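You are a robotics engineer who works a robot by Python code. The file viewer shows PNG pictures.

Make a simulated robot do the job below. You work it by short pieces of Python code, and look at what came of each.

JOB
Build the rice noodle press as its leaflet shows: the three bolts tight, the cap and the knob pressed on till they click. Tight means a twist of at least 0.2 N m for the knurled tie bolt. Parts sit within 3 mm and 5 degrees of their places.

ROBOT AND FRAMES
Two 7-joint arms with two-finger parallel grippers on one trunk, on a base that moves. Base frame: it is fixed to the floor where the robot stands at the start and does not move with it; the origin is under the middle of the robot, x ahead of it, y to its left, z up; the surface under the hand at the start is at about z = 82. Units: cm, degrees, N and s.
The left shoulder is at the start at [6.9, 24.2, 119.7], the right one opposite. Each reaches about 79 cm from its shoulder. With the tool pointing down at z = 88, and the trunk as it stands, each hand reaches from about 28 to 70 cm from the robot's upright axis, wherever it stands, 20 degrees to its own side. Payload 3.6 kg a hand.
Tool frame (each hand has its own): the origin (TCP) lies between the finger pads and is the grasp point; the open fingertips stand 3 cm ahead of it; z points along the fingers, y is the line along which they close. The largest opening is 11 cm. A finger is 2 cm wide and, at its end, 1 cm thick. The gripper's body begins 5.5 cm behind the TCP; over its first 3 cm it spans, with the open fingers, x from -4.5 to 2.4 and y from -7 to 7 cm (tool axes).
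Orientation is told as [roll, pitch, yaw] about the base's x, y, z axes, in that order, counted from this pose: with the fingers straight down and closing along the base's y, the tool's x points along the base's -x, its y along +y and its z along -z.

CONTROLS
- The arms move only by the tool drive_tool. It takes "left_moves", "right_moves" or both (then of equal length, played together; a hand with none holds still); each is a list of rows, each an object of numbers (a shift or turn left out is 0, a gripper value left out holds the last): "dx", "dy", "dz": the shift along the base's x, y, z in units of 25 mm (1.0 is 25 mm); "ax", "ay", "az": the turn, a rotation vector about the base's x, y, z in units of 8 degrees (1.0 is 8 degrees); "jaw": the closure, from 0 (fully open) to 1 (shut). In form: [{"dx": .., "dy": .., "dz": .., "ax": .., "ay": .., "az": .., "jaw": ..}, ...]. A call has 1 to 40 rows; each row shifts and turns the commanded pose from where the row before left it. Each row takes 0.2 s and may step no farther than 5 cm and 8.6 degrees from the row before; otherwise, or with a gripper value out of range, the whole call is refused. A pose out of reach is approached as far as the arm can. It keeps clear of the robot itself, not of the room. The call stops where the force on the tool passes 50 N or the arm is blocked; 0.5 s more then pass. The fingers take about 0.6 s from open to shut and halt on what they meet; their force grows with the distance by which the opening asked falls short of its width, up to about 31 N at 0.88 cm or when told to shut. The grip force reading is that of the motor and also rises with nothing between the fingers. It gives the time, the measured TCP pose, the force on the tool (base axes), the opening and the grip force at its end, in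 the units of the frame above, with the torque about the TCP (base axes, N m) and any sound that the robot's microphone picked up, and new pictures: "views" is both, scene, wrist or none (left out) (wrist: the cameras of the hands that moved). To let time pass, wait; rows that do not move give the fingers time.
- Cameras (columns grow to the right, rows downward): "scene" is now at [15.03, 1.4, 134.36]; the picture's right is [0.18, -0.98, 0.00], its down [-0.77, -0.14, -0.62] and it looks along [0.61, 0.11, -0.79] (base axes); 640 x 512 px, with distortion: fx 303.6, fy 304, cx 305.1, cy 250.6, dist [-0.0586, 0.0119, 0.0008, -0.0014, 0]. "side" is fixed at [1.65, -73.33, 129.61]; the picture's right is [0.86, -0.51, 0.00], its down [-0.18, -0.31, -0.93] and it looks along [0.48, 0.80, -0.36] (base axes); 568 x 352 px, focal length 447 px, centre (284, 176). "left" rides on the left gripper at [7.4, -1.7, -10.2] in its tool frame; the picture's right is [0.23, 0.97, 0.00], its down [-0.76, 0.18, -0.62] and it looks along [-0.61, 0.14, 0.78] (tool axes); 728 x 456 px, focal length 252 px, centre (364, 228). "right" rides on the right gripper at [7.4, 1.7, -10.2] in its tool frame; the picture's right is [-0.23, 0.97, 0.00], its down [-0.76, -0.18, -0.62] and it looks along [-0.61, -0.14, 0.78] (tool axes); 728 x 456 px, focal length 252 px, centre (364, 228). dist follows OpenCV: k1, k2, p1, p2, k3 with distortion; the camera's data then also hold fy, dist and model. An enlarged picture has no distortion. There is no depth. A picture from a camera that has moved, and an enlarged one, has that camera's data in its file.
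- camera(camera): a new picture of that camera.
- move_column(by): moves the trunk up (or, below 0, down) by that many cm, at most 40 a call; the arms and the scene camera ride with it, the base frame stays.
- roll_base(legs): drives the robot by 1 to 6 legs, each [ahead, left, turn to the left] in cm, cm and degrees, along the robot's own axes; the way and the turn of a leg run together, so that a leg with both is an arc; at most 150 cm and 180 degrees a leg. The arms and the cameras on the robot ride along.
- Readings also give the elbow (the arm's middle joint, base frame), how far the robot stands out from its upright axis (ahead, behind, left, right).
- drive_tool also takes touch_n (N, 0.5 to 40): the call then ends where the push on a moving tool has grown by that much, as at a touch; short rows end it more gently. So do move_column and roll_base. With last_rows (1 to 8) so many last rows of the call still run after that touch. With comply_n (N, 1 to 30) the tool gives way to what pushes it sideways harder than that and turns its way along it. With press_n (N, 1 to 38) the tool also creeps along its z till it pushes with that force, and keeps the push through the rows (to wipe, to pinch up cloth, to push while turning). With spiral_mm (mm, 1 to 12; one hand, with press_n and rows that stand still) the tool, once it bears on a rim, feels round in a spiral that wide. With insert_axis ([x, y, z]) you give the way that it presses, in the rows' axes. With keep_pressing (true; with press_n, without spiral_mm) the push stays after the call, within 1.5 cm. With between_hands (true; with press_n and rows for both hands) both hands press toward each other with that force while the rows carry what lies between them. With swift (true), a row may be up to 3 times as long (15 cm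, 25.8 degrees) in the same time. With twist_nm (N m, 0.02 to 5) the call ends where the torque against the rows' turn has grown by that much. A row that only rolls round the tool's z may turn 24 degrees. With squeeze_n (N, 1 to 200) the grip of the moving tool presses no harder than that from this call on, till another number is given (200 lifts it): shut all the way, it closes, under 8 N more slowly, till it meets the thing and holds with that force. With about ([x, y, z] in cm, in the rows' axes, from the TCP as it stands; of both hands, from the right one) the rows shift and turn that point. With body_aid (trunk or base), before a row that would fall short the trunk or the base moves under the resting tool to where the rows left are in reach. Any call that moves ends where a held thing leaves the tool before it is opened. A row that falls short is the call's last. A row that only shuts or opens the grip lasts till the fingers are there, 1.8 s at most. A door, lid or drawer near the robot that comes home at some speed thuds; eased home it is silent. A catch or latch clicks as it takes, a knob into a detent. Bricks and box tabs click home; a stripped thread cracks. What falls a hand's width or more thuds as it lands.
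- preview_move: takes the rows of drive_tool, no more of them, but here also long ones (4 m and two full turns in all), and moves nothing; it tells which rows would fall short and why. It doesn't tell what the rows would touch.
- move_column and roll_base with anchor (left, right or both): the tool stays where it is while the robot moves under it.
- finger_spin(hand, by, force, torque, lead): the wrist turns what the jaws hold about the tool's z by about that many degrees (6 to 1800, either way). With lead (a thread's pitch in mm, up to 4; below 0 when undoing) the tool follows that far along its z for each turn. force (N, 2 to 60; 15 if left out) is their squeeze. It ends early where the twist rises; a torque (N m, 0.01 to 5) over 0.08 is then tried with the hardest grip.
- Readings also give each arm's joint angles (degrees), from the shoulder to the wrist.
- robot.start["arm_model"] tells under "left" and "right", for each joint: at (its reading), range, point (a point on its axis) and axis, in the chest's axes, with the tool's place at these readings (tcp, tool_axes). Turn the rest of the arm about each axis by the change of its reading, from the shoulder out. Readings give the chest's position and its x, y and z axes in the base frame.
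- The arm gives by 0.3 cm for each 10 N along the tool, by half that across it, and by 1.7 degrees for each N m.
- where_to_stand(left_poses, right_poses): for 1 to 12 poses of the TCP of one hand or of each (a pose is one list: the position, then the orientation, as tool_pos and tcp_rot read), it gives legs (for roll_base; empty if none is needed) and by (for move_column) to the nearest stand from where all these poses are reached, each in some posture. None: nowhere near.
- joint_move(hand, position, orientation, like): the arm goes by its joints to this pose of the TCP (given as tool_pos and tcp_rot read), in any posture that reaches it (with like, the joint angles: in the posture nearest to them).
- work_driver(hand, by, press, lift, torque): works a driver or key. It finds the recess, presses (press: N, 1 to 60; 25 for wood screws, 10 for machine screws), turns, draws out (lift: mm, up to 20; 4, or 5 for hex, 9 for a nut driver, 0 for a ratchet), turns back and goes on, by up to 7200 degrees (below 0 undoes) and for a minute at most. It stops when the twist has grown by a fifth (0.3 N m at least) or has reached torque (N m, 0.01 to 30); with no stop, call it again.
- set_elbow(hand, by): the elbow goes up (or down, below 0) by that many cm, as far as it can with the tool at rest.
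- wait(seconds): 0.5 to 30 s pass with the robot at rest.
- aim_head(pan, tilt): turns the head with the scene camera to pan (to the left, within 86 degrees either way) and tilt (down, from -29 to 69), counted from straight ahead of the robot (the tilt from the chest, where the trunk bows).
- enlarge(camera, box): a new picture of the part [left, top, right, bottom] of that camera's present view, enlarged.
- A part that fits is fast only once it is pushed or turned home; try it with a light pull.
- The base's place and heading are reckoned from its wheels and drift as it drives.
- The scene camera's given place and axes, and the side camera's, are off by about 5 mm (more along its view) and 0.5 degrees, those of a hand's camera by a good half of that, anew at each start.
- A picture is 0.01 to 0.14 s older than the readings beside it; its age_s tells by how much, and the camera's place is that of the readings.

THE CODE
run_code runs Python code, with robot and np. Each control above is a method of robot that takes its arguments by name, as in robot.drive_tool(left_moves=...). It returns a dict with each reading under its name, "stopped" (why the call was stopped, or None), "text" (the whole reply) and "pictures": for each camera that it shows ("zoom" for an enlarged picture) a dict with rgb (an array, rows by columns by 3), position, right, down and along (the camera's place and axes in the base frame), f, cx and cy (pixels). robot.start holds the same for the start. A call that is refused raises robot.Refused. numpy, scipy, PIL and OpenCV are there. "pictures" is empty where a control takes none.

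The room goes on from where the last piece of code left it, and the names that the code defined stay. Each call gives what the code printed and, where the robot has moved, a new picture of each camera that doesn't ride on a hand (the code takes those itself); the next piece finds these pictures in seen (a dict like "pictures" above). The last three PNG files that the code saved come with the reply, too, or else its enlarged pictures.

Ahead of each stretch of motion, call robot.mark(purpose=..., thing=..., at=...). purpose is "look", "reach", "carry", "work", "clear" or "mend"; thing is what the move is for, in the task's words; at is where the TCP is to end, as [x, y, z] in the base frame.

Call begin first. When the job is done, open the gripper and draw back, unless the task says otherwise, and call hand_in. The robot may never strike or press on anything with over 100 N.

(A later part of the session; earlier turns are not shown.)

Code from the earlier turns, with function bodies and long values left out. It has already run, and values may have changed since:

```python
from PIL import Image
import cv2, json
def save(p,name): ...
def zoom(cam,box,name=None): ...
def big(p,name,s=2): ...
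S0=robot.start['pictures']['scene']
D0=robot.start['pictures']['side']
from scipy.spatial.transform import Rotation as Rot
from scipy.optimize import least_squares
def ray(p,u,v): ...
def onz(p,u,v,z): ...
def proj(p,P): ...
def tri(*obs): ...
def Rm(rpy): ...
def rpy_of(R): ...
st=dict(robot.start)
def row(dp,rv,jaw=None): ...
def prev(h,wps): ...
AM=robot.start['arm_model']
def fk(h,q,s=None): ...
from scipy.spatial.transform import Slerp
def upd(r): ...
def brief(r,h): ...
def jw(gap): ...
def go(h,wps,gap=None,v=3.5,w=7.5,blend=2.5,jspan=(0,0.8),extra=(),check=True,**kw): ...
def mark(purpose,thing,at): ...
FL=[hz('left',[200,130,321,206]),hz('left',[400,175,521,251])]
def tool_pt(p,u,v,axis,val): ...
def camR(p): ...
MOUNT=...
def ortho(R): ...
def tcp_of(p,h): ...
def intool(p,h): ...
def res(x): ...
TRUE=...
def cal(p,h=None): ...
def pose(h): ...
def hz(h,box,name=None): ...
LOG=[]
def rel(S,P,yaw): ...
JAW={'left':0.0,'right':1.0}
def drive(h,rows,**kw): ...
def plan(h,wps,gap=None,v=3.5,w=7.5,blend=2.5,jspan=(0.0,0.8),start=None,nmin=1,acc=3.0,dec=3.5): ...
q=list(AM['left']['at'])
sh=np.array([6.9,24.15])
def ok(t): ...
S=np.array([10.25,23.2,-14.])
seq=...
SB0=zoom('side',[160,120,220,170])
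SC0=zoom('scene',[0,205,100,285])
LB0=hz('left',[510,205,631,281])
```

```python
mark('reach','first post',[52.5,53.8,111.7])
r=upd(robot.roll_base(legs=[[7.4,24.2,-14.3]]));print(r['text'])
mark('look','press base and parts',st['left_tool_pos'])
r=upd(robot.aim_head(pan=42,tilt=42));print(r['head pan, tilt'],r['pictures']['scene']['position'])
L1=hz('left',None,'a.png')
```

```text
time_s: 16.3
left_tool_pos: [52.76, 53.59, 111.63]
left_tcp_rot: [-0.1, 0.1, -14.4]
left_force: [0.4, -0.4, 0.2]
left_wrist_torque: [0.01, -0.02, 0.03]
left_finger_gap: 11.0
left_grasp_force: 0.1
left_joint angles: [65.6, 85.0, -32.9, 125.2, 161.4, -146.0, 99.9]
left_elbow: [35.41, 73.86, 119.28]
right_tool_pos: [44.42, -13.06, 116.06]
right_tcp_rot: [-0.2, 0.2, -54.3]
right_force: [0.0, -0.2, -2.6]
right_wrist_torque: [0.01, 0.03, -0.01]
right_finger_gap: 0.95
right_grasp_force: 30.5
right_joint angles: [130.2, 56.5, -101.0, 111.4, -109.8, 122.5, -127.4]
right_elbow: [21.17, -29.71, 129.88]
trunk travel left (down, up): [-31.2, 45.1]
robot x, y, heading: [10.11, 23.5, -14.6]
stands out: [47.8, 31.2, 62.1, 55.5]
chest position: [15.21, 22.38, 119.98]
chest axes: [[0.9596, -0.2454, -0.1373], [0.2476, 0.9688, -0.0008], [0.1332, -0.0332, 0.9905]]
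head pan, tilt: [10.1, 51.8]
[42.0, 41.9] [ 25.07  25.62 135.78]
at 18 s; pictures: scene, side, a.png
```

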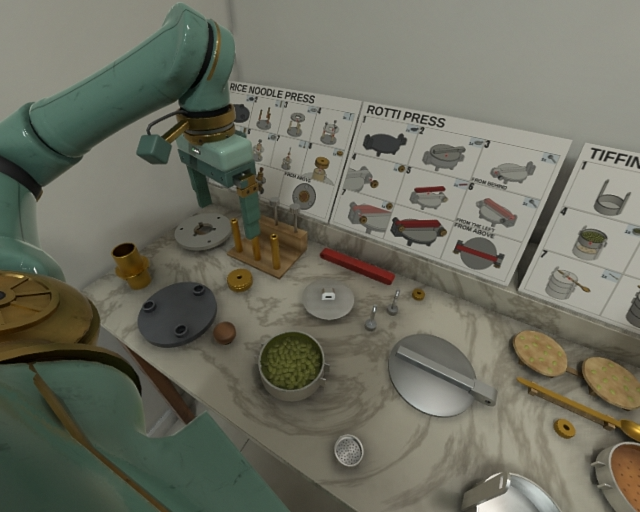

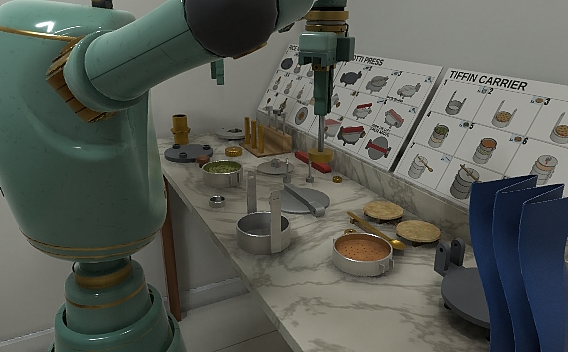

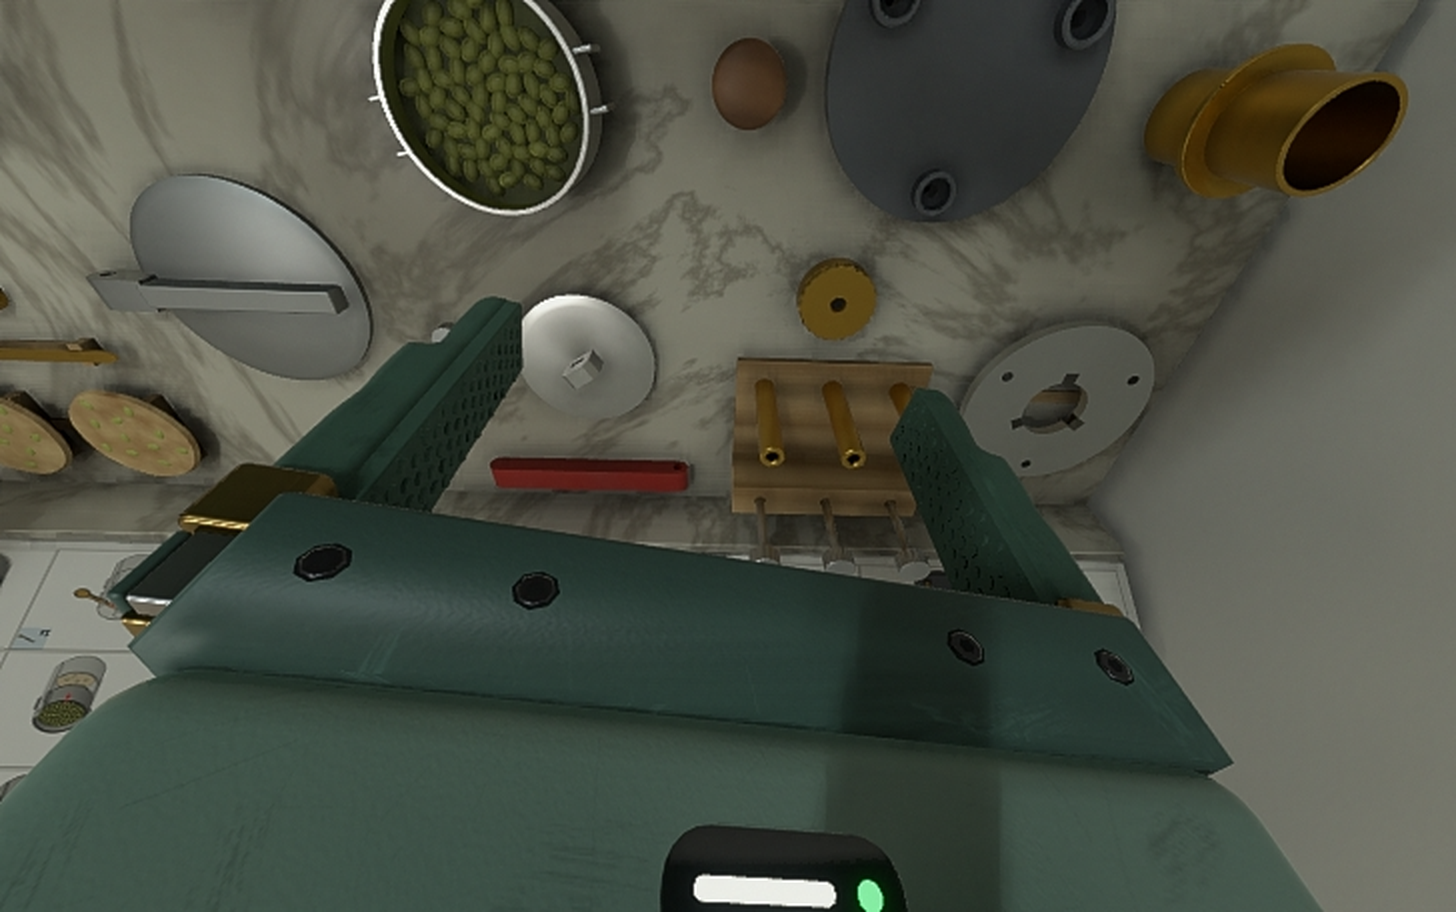

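```python
def mosaic(cam,box,k):
    W,H={'scene':(640,512),'side':(568,352)}.get(cam,(728,456))
    tw,th=W/k,H/k;l,t,r_,b=box;ov=0.8 if cam=='scene' else 0.96
    nx=max(1,int(np.ceil((r_-l-tw)/(tw*ov)-1e-6))+1);ny=max(1,int(np.ceil((b-t-th)/(th*ov)-1e-6))+1)
    tiles=[zoom(cam,[float(x),float(y),float(min(x+tw,W)),float(min(y+th,H))]) for y in np.linspace(t,max(t,b-th),ny) for x in np.linspace(l,max(l,r_-tw),nx)]
    f=tiles[0]['f']
    x0=min(-p['cx']/p['f'] for p in tiles);x1=max((W-p['cx'])/p['f'] for p in tiles);y0=min(-p['cy']/p['f'] for p in tiles);y1=max((H-p['cy'])/p['f'] for p in tiles)
    w,h=int((x1-x0)*f),int((y1-y0)*f);out=np.zeros((h,w,3),np.float32);wt=np.zeros((h,w),np.float32);cx,cy=-x0*f,-y0*f
    fe=np.outer(np.minimum(np.minimum(np.arange(H),np.arange(H)[::-1])/12.,1),np.minimum(np.minimum(np.arange(W),np.arange(W)[::-1])/12.,1)).astype(np.float32)
    for p in tiles:
        s=f/p['f'];A=np.array([[s,0,cx-s*p['cx']],[0,s,cy-s*p['cy']]])
        m=cv2.warpAffine(fe,A,(w,h));out+=cv2.warpAffine(p['rgb'].astype(np.float32),A,(w,h),flags=cv2.INTER_CUBIC,borderMode=cv2.BORDER_REPLICATE)*m[...,None];wt+=m
    q=dict(tiles[0]);q.update(rgb=np.clip(out/np.maximum(wt,1e-6)[...,None],0,255).astype('uint8'),cx=cx,cy=cy,cam=cam)
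    if cam in('left','right'): q['gap']=st[cam+'_finger_gap'];q=cal(q,cam)
    return q
ML=[mosaic('left',[0,0,728,298],3)]
MS=mosaic('scene',[90,170,460,480],4)
MD=mosaic('side',[150,95,360,230],6)
save(ML[0],'a.png');save(MS,'b.png');save(MD,'c.png')
print([(p['rgb'].shape,p['f'],p['position']) for p in (ML[0],MS,MD)])
```

```text
[((893, 2183, 3), 756.4, array([ 45.17,  53.64, 122.09])), ((1249, 1508, 3), 1168.8, array([ 25.07,  25.62, 135.78])), ((809, 1259, 3), 2682.0, array([  1.64, -73.33, 129.61]))]
at 18 s; pictures: b.png, c.png
```

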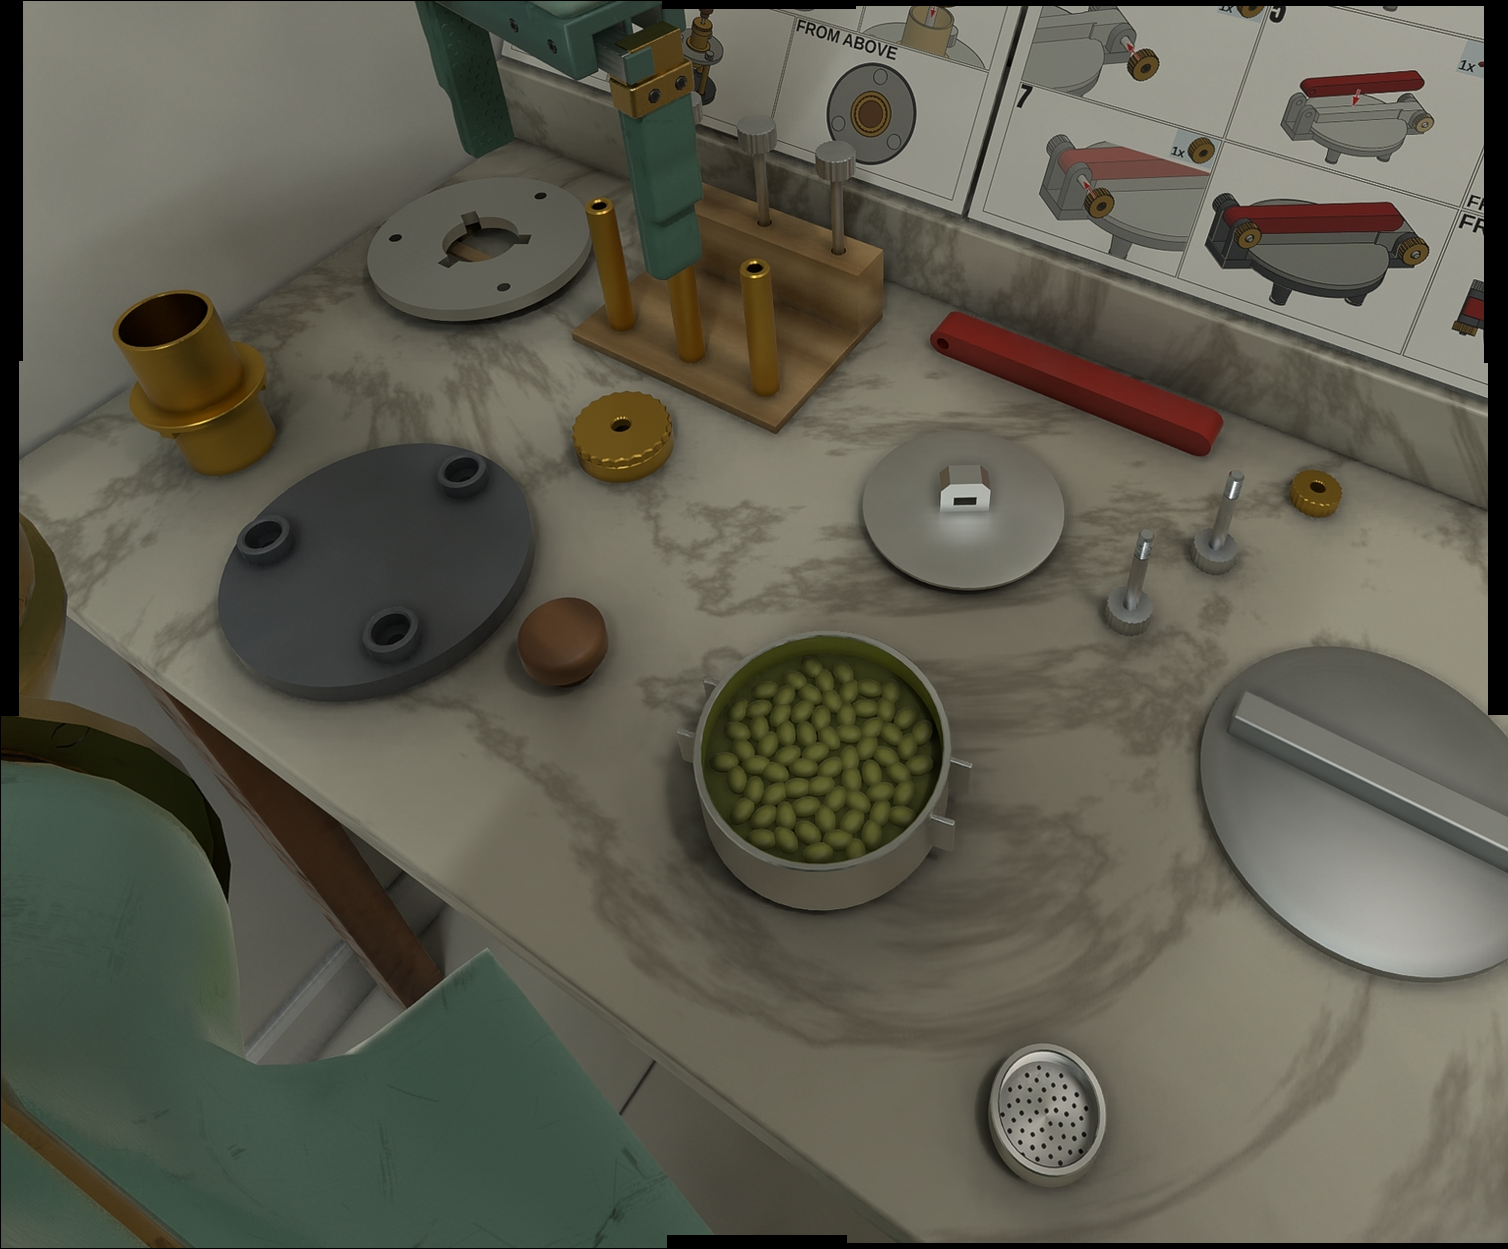

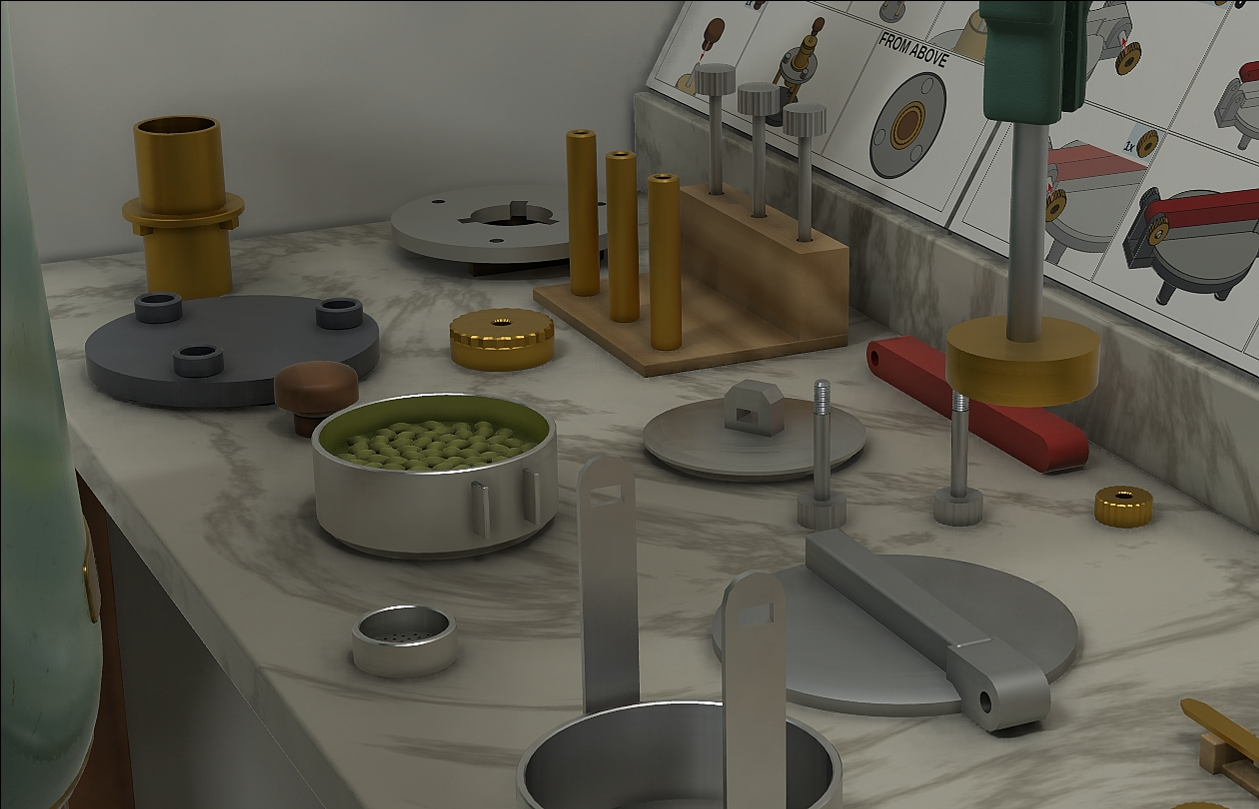

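```python
for n,a,b,c in [('post3',(772,457),(755,267),(663,177)),('post2',(853,458),None,(620.5,154)),('cap',(838,304),(621,425),(502,322)),('sockC',(934,192),(462,470),(339,305)),('hole',(1007,376),(503,287),(497,240.5))]:
    o=[(L1,a[0]/2,a[1]/2)]+([(MS,*b)] if b else [])
    if b: print(n,tri(*o))
    print(n,tri(*o,(MD,*c)))
P3=tri((L1,386,228.5),(MS,755,267))[0]
P3=onz(L1,386,228.5,92.6);print(P3)
mark('reach','first post',[P3[0],P3[1],91.5])
r=go('left',[([P3[0]-1.5,P3[1],103],[0,0,-8]),([P3[0],P3[1],98.5],[0,0,-5])],gap=3.8,blend=5)
ML.append(mosaic('left',[0,0,728,298],3))
def show(p,name,box=None,s=1.0,gain=1.0):
    im=Image.fromarray(np.clip(p['rgb']*float(gain),0,255).astype('uint8'))
    if box: im=im.crop(box)
    im.resize((int(im.width*s),int(im.height*s)),Image.LANCZOS).save(name)
show(ML[1],'a.png',s=2/3)
F1=hz('left',[300,140,421,216]);big(F1,'b.png')
Image.fromarray(np.hstack([FL[0]['rgb'],FL[1]['rgb']])).save('c.png')
```

```text
post3 (array([68.78, 56.45, 92.55]), [0.09, 0.09])
post3 (array([69.18, 56.57, 92.16]), [0.1, 0.19, 0.12])
post2 (array([69.64, 62.65, 92.07]), [0.12, 0.12])
cap (array([60.75, 61.85, 83.8 ]), [0.1, 0.1])
cap (array([61.15, 61.97, 83.42]), [0.32, 0.11, 0.38])
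sockC (array([52.76, 66.93, 85.11]), [0.22, 0.22])
sockC (array([53.25, 67.26, 84.37]), [0.51, 0.11, 0.49])
hole (array([67.77, 77.38, 83.36]), [0.17, 0.17])
hole (array([67.87, 77.27, 83.52]), [0.34, 0.08, 0.36])
[68.85 56.43 92.6 ]
time_s: 20.1 | left_tool_pos: [68.71, 56.62, 98.31] | left_tcp_rot: [-0.2, 0.1, -5.1] | left_force: [-0.7, 0.2, -0.3] | left_wrist_torque: [-0.06, -0.02, 0.02] | left_finger_gap: 3.79 | left_grasp_force: 0.1 | left_joint angles: [56.5, 62.2, -35.3, 88.1, 120.1, -133.1, 72.8] | left_elbow: [42.8, 67.98, 110.6] | left joints allow a turn about the tool's z of: [260.0, -100.0]
  tcp [68.81 56.75 98.55] [-0.24  0.14 -5.02]
at 20 s; pictures: scene, side, a.png, b.png, c.png
```

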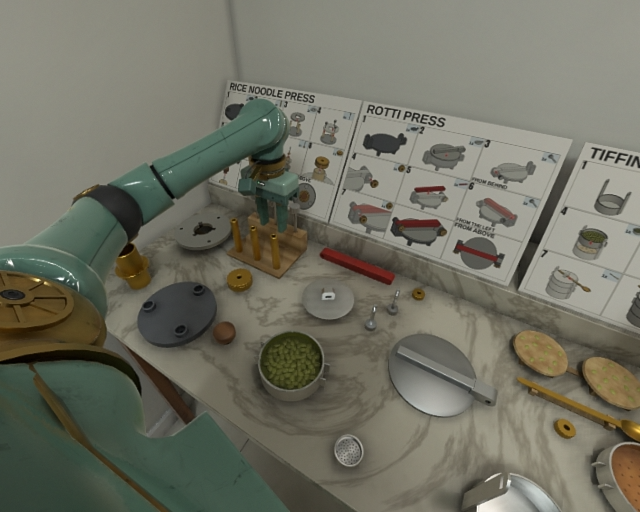

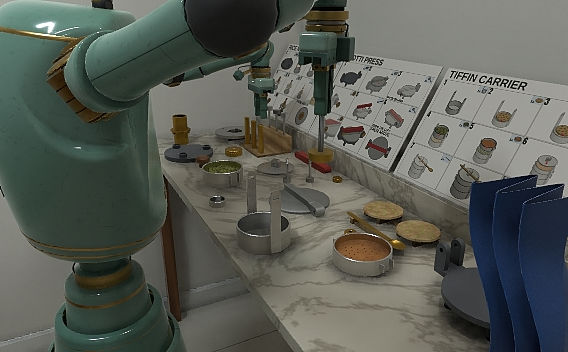

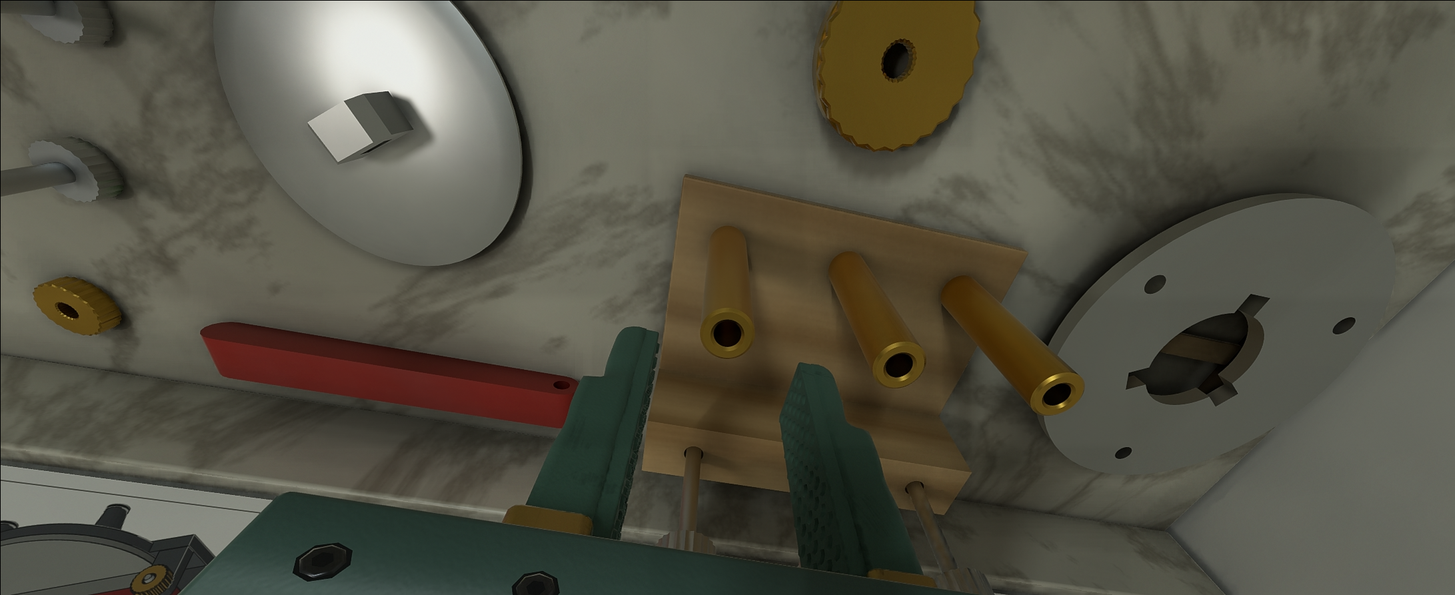

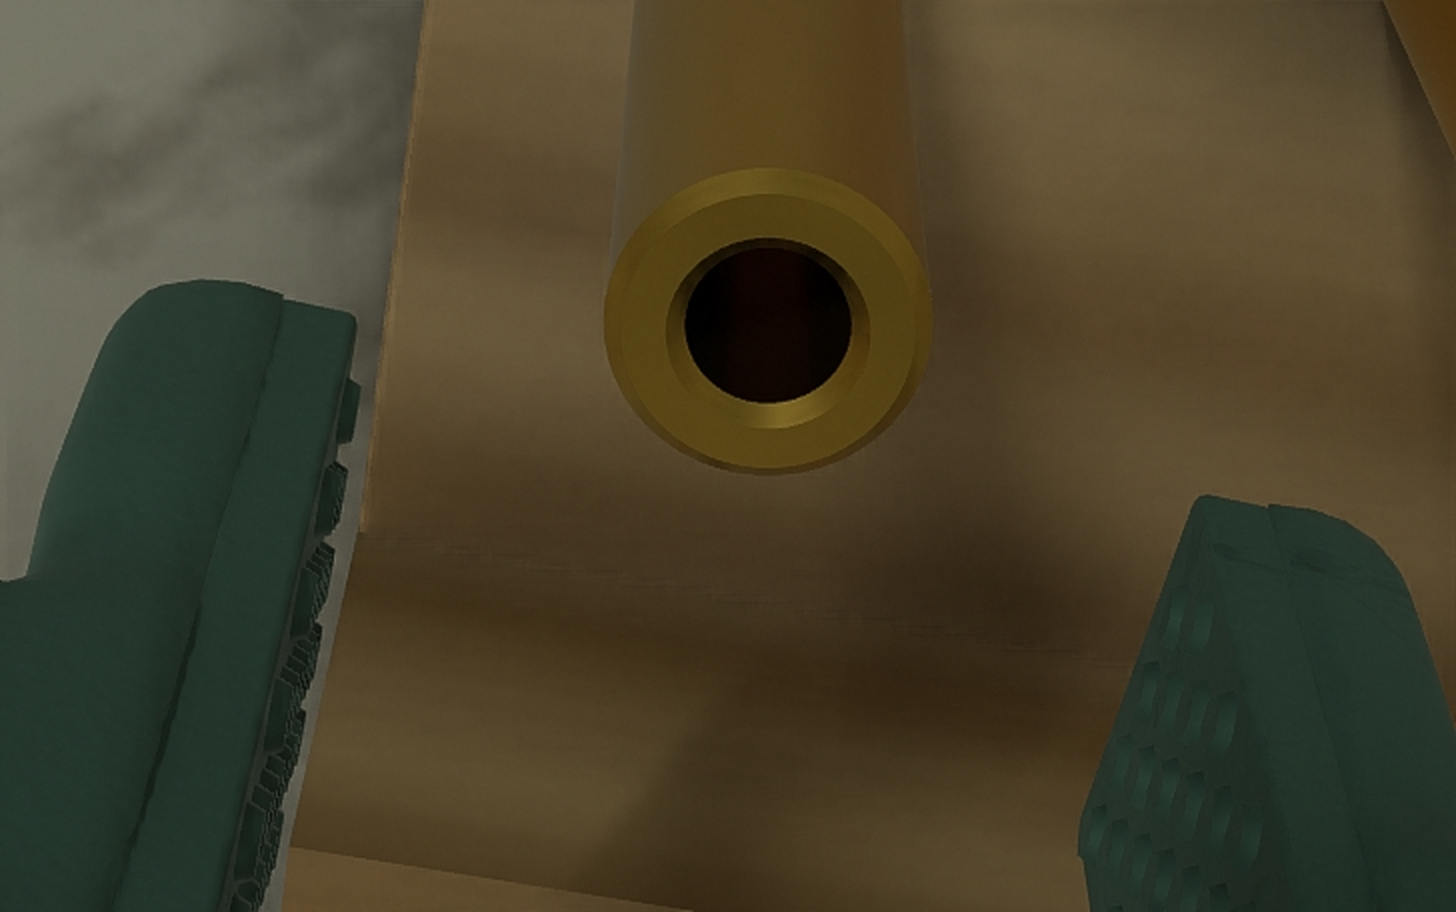

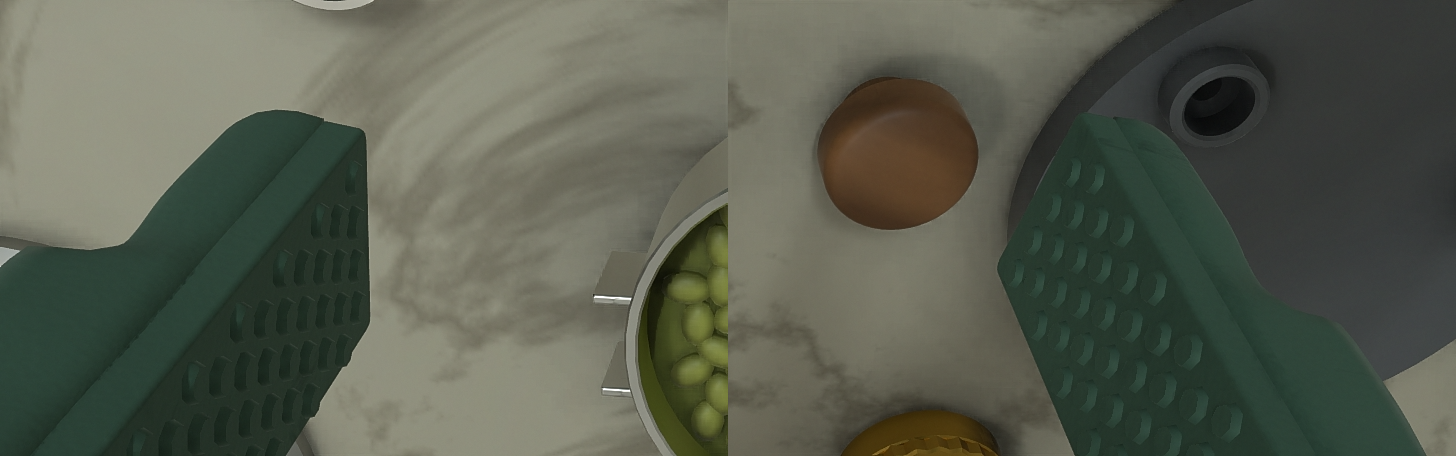

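```python
ZT=82.0
GX=np.arange(30,86,0.04);GY=np.arange(15,96,0.04)
def rect(p,z,gx=GX,gy=GY):
    X,Y=np.meshgrid(gx,gy);P=np.stack([X.ravel(),Y.ravel(),np.full(X.size,z)],1);uv=proj(p,P).astype(np.float32)
    uv[((P-p['position'])@p['along'])<1]=-10
    return cv2.remap(p['rgb'],uv[:,0].reshape(X.shape),uv[:,1].reshape(X.shape),cv2.INTER_LINEAR)
def tex(p):
    im=rect(p,ZT).astype(np.float32);g=im.mean(2);b=cv2.GaussianBlur(im,(0,0),2);s=b.sum(2)+1e-3
    m=(g>45)&(np.abs(b[...,0]/s-0.352)<0.02)&(np.abs(b[...,2]/s-0.295)<0.03)
    lg=np.log(g+5);hp=cv2.GaussianBlur(lg,(0,0),1.5)-cv2.GaussianBlur(lg,(0,0),7)
    return dict(hp=hp,m=cv2.erode(m.astype('uint8'),np.ones((15,15),'uint8')),cam={k:v for k,v in p.items() if k not in('rgb','raw')})
def match(a,b,hw=26,sr=24,step=30):
    out=[];H,W=a['hp'].shape
    for y in range(hw+sr,H-hw-sr,step):
        for x in range(hw+sr,W-hw-sr,step):
            if a['m'][y-hw:y+hw+1,x-hw:x+hw+1].mean()<0.97 or b['m'][y-hw:y+hw+1,x-hw:x+hw+1].mean()<0.97: continue
            t=a['hp'][y-hw:y+hw+1,x-hw:x+hw+1]
            if t.std()<0.012: continue
            c=cv2.matchTemplate(b['hp'][y-hw-sr:y+hw+sr+1,x-hw-sr:x+hw+sr+1],t,cv2.TM_CCOEFF_NORMED);j,i=np.unravel_index(c.argmax(),c.shape)
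            if c.max()<0.8 or min(i,j)==0 or max(i,j)==2*sr: continue
            g=np.array([c[j,i+1]-c[j,i-1],c[j+1,i]-c[j-1,i]])/2;xy=(c[j+1,i+1]+c[j-1,i-1]-c[j+1,i-1]-c[j-1,i+1])/4
            Hs=np.array([[c[j,i+1]+c[j,i-1]-2*c[j,i],xy],[xy,c[j+1,i]+c[j-1,i]-2*c[j,i]]])
            if np.linalg.eigvalsh(-Hs)[0]<0.012: continue
            d=-np.linalg.solve(Hs,g)+[i-sr,j-sr]
            out.append(np.r_[proj(a['cam'],[GX[x],GY[y],a.get('z',ZT)])[0],proj(b['cam'],[GX[x]+d[0]*.04,GY[y]+d[1]*.04,b.get('z',ZT)])[0]])
    return np.array(out).reshape(-1,4)
def onzv(p,uv,z):
    uv=np.atleast_2d(uv);d=np.outer((uv[:,0]-p['cx'])/p['f'],p['right'])+np.outer((uv[:,1]-p['cy'])/p['f'],p['down'])+p['along']
    return p['position']+d*((z-p['position'][2])/d[:,2])[:,None]
FOBS=[(FL[0],11.0,1,-1,365,130),(FL[0],11.0,-1,-1,370,322),(FL[1],11.0,1,1,1084-728,112),(FL[1],11.0,-1,1,997-728,267),(F1,3.79,1,-1,178,157.5),(F1,3.79,1,1,600,247),(F1,3.79,-1,1,539,416)]
def res(x): return np.concatenate([proj(intool(p,'left'),[x[0]+sx*x[3],x[1]+sy*(g/2+x[4]),x[2]])[0]-[u,v] for p,g,sx,sy,u,v in FOBS])
s=least_squares(res,[0,0,3,1,0]);print(s.x,s.fun)
TX=[tex(p) for p in ML];TS=tex(MS)
for nm,a,b in (('01',TX[0],TX[1]),('0S',TX[0],TS),('1S',TX[1],TS)):
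    m=match(a,b);d=onzv(a['cam'],m[:,:2],82)-onzv(b['cam'],m[:,2:],82);print(nm,len(m),d.mean(0),d.std(0))
f,fR,_=fk('left',st['left_joint angles']);print(f,rpy_of(fR),st['chest position'],seen['scene']['position'])
```

```text
[ 0.43 -0.28  2.54  0.97  0.09] [ 0.12 -1.42 -0.45  0.74 -1.91  1.06  0.81  1.93  0.59 -0.43 -0.09  0.25  0.99 -1.88]
01 74 [ 0.23 -0.26  0.  ] [0.05 0.14 0.  ]
0S 248 [-0.14 -0.02  0.  ] [0.19 0.52 0.  ]
1S 65 [-0.14  0.08  0.  ] [0.27 0.58 0.  ]
[68.66 56.44 98.47] [-0.23  0.01 -5.07] [15.1, 22.06, 119.86] [ 25.11  25.6  135.68]
at 20 s; pictures: none, as the robot has not moved
```

```python
SC={'scene':np.zeros(6),'side':np.zeros(6)}
def fix(p,c,x=None):
    raw=p.get('raw',p);x=SC[c] if x is None else x;q=dict(raw);q['raw']=raw;R=ortho(camR(raw))
    q['position']=raw['position']+R@x[:3];q['right'],q['down'],q['along']=(R@Rot.from_rotvec(x[3:6],degrees=True).as_matrix()).T;return q
def light(p): return {k:v for k,v in p.get('raw',p).items() if k!='rgb'}
VIEWS=[];MATCH=[]
def addview(p,kind):
    t=tex(cal(p,'left') if kind=='left' else fix(p,kind));t['z']=ZT;VIEWS.append((kind,light(p),t));n=len(VIEWS)-1;c=[]
    for i in range(n):
        m=match(VIEWS[i][2],t);c.append(len(m))
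        if len(m)>5: MATCH.append((i,n,m[::max(1,len(m)//60)]))
    print('matches',c)
EXTRA=[]
def setcal(x):
    TRUE['left']=[MOUNT['left'][0]+x[:3],Rot.from_rotvec(x[3:6],degrees=True).as_matrix()@MOUNT['left'][1]];SC['scene']=x[6:12].copy()
def toolcam(p,h='left'):
    q=dict(p);t,M=TRUE[h];q['position']=t;q['right'],q['down'],q['along']=M.T;return q
XC=np.r_[-.43,.28,.46,np.zeros(9),82,1,0.09]
def ba():
    global XC,ZT
    def res(x,verbose=False):
        setcal(x);C=[cal(p,'left') if k=='left' else fix(p,k) for k,p,_ in VIEWS];out=[]
        for i,j,m in MATCH:
            d=(onzv(C[i],m[:,:2],x[12])-onzv(C[j],m[:,2:],x[12]))[:,:2];out.append(d.ravel()/0.03)
            if verbose: print('(%d,%d:%.3f,%.3f)'%(i,j,*np.median(d,0)),end=' ')
        out+= [(proj(toolcam(p),[sx*x[13],sy*(g/2+x[14]),3])[0]-[u,v])/1.5 for p,g,sx,sy,u,v in FOBS]
        out+=[x[:3]/.4,x[3:6]/.4,x[6:12]/.8];return np.concatenate(out)
    s=least_squares(res,XC,loss='soft_l1');XC=s.x;r=res(XC,True);ZT=XC[12];print('\n',XC.round(3).tolist(),'rms',np.sqrt(np.mean(r**2)))
addview(MS,'scene');addview(ML[0],'left');addview(ML[1],'left');ba()
VIEWS=[];MATCH=[]
addview(MS,'scene');addview(ML[0],'left');addview(ML[1],'left');ba()
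print(tri((cal(L1),386,228.5),(fix(MS,'scene'),755,267),(cal(F1),384,166)),tri((cal(L1),386,228.5),(cal(F1),384,166)))
```

```text
matches []
matches [236]
matches [66, 74]
(0,1:-0.002,0.002) (0,2:0.003,-0.003) (1,2:0.008,-0.001) 
 [-0.444, 0.122, 0.448, -0.133, 0.026, -0.973, 1.193, -0.469, -0.389, 0.051, -1.168, -0.87, 82.211, 0.956, 0.107] rms 0.9314032129635116
matches []
matches [275]
matches [80, 72]
(0,1:-0.003,0.001) (0,2:0.002,-0.003) (1,2:0.009,0.000) 
 [-0.448, 0.122, 0.462, -0.124, 0.009, -0.983, 1.216, -0.485, -0.375, 0.036, -1.177, -0.88, 82.195, 0.955, 0.103] rms 0.8864608313650775
(array([68.73, 56.83, 92.87]), [0.02, 0.04, 0.02]) (array([68.75, 56.84, 92.81]), [0.01, 0.01])
at 20 s; pictures: none, as the robot has not moved
```

```python
CMD={'left':pose('left'),'right':pose('right')}
def drive(h,rows,**kw):
    rows=[dict(x) for x in rows];p,R=CMD[h]
    for x in rows:
        if 'jaw' in x: JAW[h]=x['jaw']
        else: x['jaw']=JAW[h]
        p=p+2.5*np.array([x.get(k,0) for k in('dx','dy','dz')]);R=Rot.from_rotvec([8*x.get(k,0) for k in('ax','ay','az')],degrees=True).as_matrix()@R
    r=upd(robot.drive_tool(**{h+'_moves':rows},**kw));brief(r,h)
    a,A=pose(h);print('  tcp',a,rpy_of(A),'err',a-p,Rot.from_matrix(A@R.T).as_rotvec(degrees=True))
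    CMD[h]=(a,A) if (r['stopped'] or 'press_n' in kw or 'comply_n' in kw or 'measured one' in r['text']) else (p,R)
    LOG.append((h,rows,dict(st),a,A,p,R));return r
def go(h,wps,gap=None,v=3.5,w=7.5,blend=2.5,jspan=(0,0.8),pre=(),extra=(),check=True,start=None,acc=3.0,dec=3.5,**kw):
    rows=list(pre)+plan(h,wps,gap,v,w,blend,jspan,start=start or CMD[h],acc=acc,dec=dec)+list(extra)
    if check:
        t=robot.preview_move(**{h+'_moves':rows})['text']
        if 'every row is in reach' not in t: raise RuntimeError(t)
    return drive(h,rows,**kw)
mark('reach','first post',[68.75,56.84,91.4])
r=go('left',[([68.75,56.84,91.4],[0,0,-5])],v=2.5)
F2=hz('left',[284,120,444,280]);big(F2,'a.png')
ML.append(mosaic('left',[0,0,728,298],3))
```

```text
time_s: 22.2 | left_tool_pos: [68.57, 56.72, 91.22] | left_tcp_rot: [0.5, 0.1, -5.0] | left_force: [0.0, 0.0, -0.1] | left_wrist_torque: [0.03, 0.01, -0.02] | left_finger_gap: 3.79 | left_grasp_force: 0.1 | left_joint angles: [45.0, 58.3, -30.1, 86.3, 106.3, -122.9, 63.8] | left_elbow: [41.38, 67.09, 107.13] | left joints allow a turn about the tool's z of: [250.0, -110.0]
  tcp [68.62 56.77 91.35] [ 0.45  0.05 -5.15] err [-0.13 -0.07 -0.05] [ 0.45  0.01 -0.15]
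at 22 s; pictures: scene, side, a.png
```

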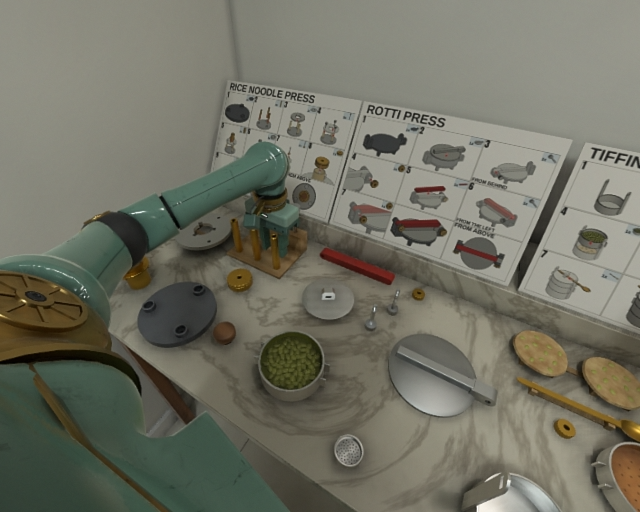

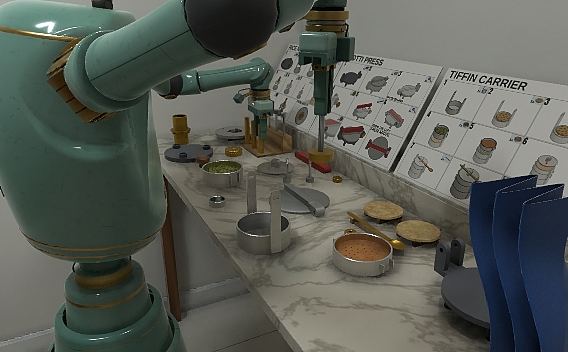

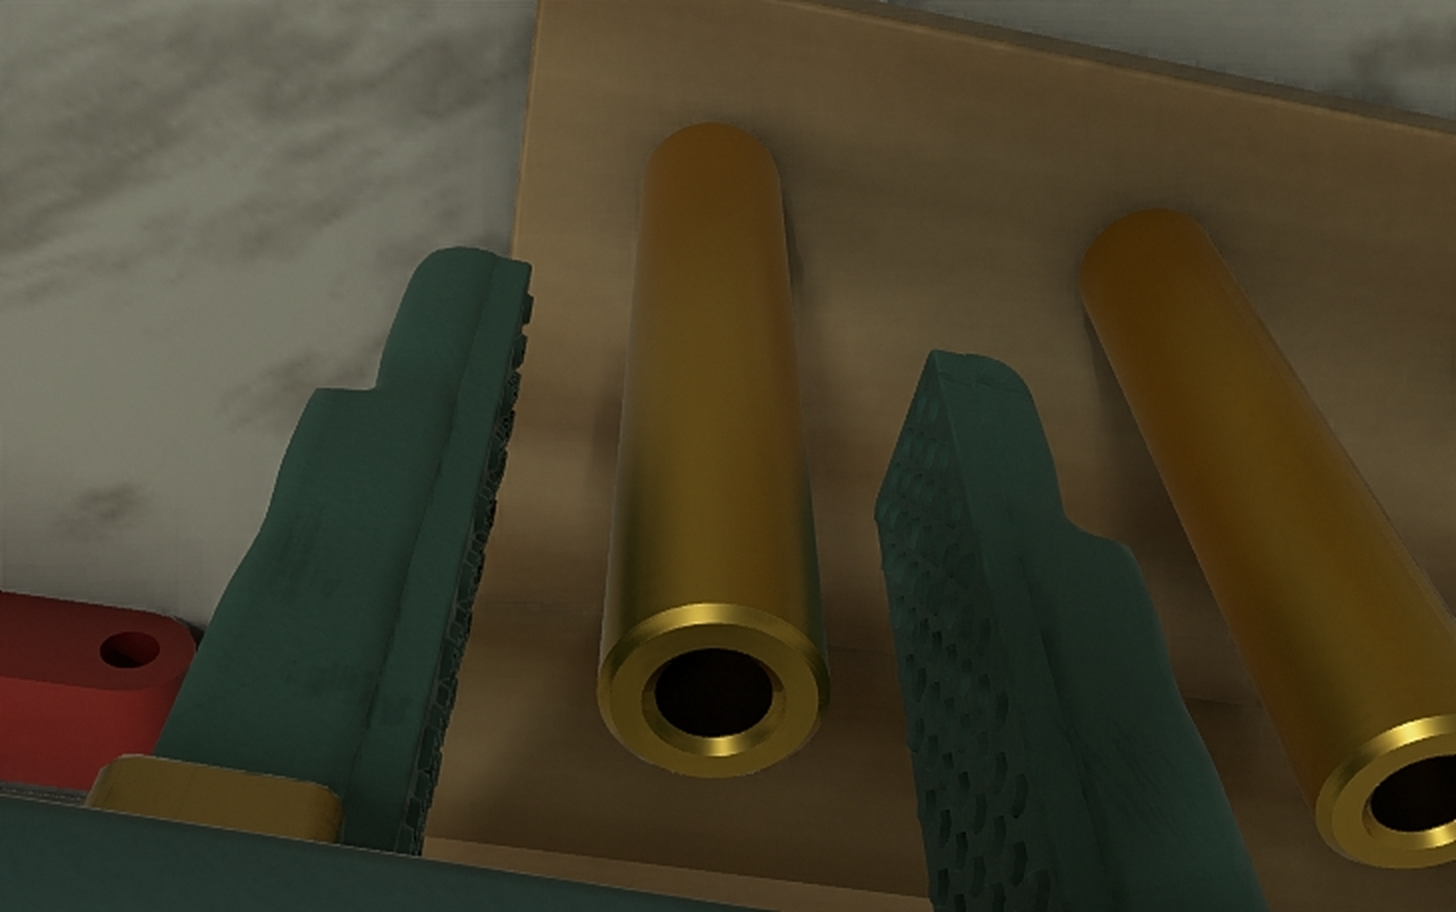

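```python
addview(ML[2],'left');ba()
print(tri((cal(F1),384,166),(cal(F2),357,350)))
ms=fix(MS,'scene');sC,e=tri((cal(L1),467,96),(ms,462,470));print(sC,e)
sA=onz(ms,263,535,sC[2]);sB=onz(ms,391,629,sC[2]);print(sA,sB,[np.linalg.norm(a-b) for a,b in((sA,sB),(sB,sC),(sC,sA))])
SHUT=[dict(jaw=1.0),dict(jaw=1.0)]
r=drive('left',SHUT)
F3=hz('left',[284,120,444,280]);big(F3,'b.png')
mark('carry','first post',[sA[0],sA[1],92.4])
r=go('left',[([68.75,56.84,98.0],None),([sA[0]+3,sA[1]-2,98.0],[0,0,5]),([sA[0],sA[1],95.2],[0,0,5])],v=2.8,acc=4)
F4=hz('left',[284,100,444,280]);big(F4,'a.png')
ML.append(mosaic('left',[0,0,728,298],3));show(ML[-1],'c.png',s=2/3)
```

```text
matches [40, 43, 48]
(0,1:-0.006,0.006) (0,2:0.007,-0.016) (1,2:0.014,-0.014) (0,3:0.013,0.003) (1,3:-0.026,0.030) (2,3:-0.023,0.041) 
 [-0.562, 0.136, 0.65, -0.039, 0.014, -1.077, 1.371, -0.509, -0.32, -0.072, -1.203, -0.942, 81.913, 0.944, 0.037] rms 1.3310393356958712
(array([68.86, 56.82, 92.62]), [0.02, 0.02])
[52.85 67.05 84.92] [0.02, 0.02]
[44.07 73.22 84.92] [43.19 62.58 84.92] [np.float64(10.679445569442477), np.float64(10.641652398316918), np.float64(10.725770204077275)]
time_s: 23.0 | left_tool_pos: [68.52, 56.76, 91.19] | left_tcp_rot: [0.4, 0.1, -5.0] | left_force: [0.7, -0.4, 0.4] | left_mean force: [-0.2, -0.37, 0.05] | left_wrist_torque: [-0.05, -0.03, -0.02] | left_finger_gap: 1.78 | left_grasp_force: 31.0 | left_joint angles: [45.1, 58.4, -30.0, 86.2, 106.5, -122.9, 63.7] | left_elbow: [41.38, 67.09, 107.13] | left joints allow a turn about the tool's z of: [250.0, -110.0]
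  tcp [68.64 56.78 91.35] [ 0.38  0.04 -5.1 ] err [-0.11 -0.06 -0.05] [ 0.38  0.01 -0.1 ]
time_s: 26.9 | left_tool_pos: [43.92, 73.12, 95.08] | left_tcp_rot: [0.0, 0.0, 4.8] | left_force: [-0.1, -0.6, -1.8] | left_wrist_torque: [0.0, 0.0, 0.02] | left_finger_gap: 1.78 | left_grasp_force: 31.5 | left_joint angles: [40.7, 124.9, -73.7, 119.3, 118.0, -55.1, 27.9] | left_elbow: [22.22, 73.24, 133.08] | left joints allow a turn about the tool's z of: [210.0, -190.0]
  tcp [44.06 73.16 95.15] [0.   0.05 4.91] err [-0.02 -0.06 -0.05] [-0.    0.05 -0.09]
at 27 s; pictures: scene, side, b.png, a.png, c.png
```

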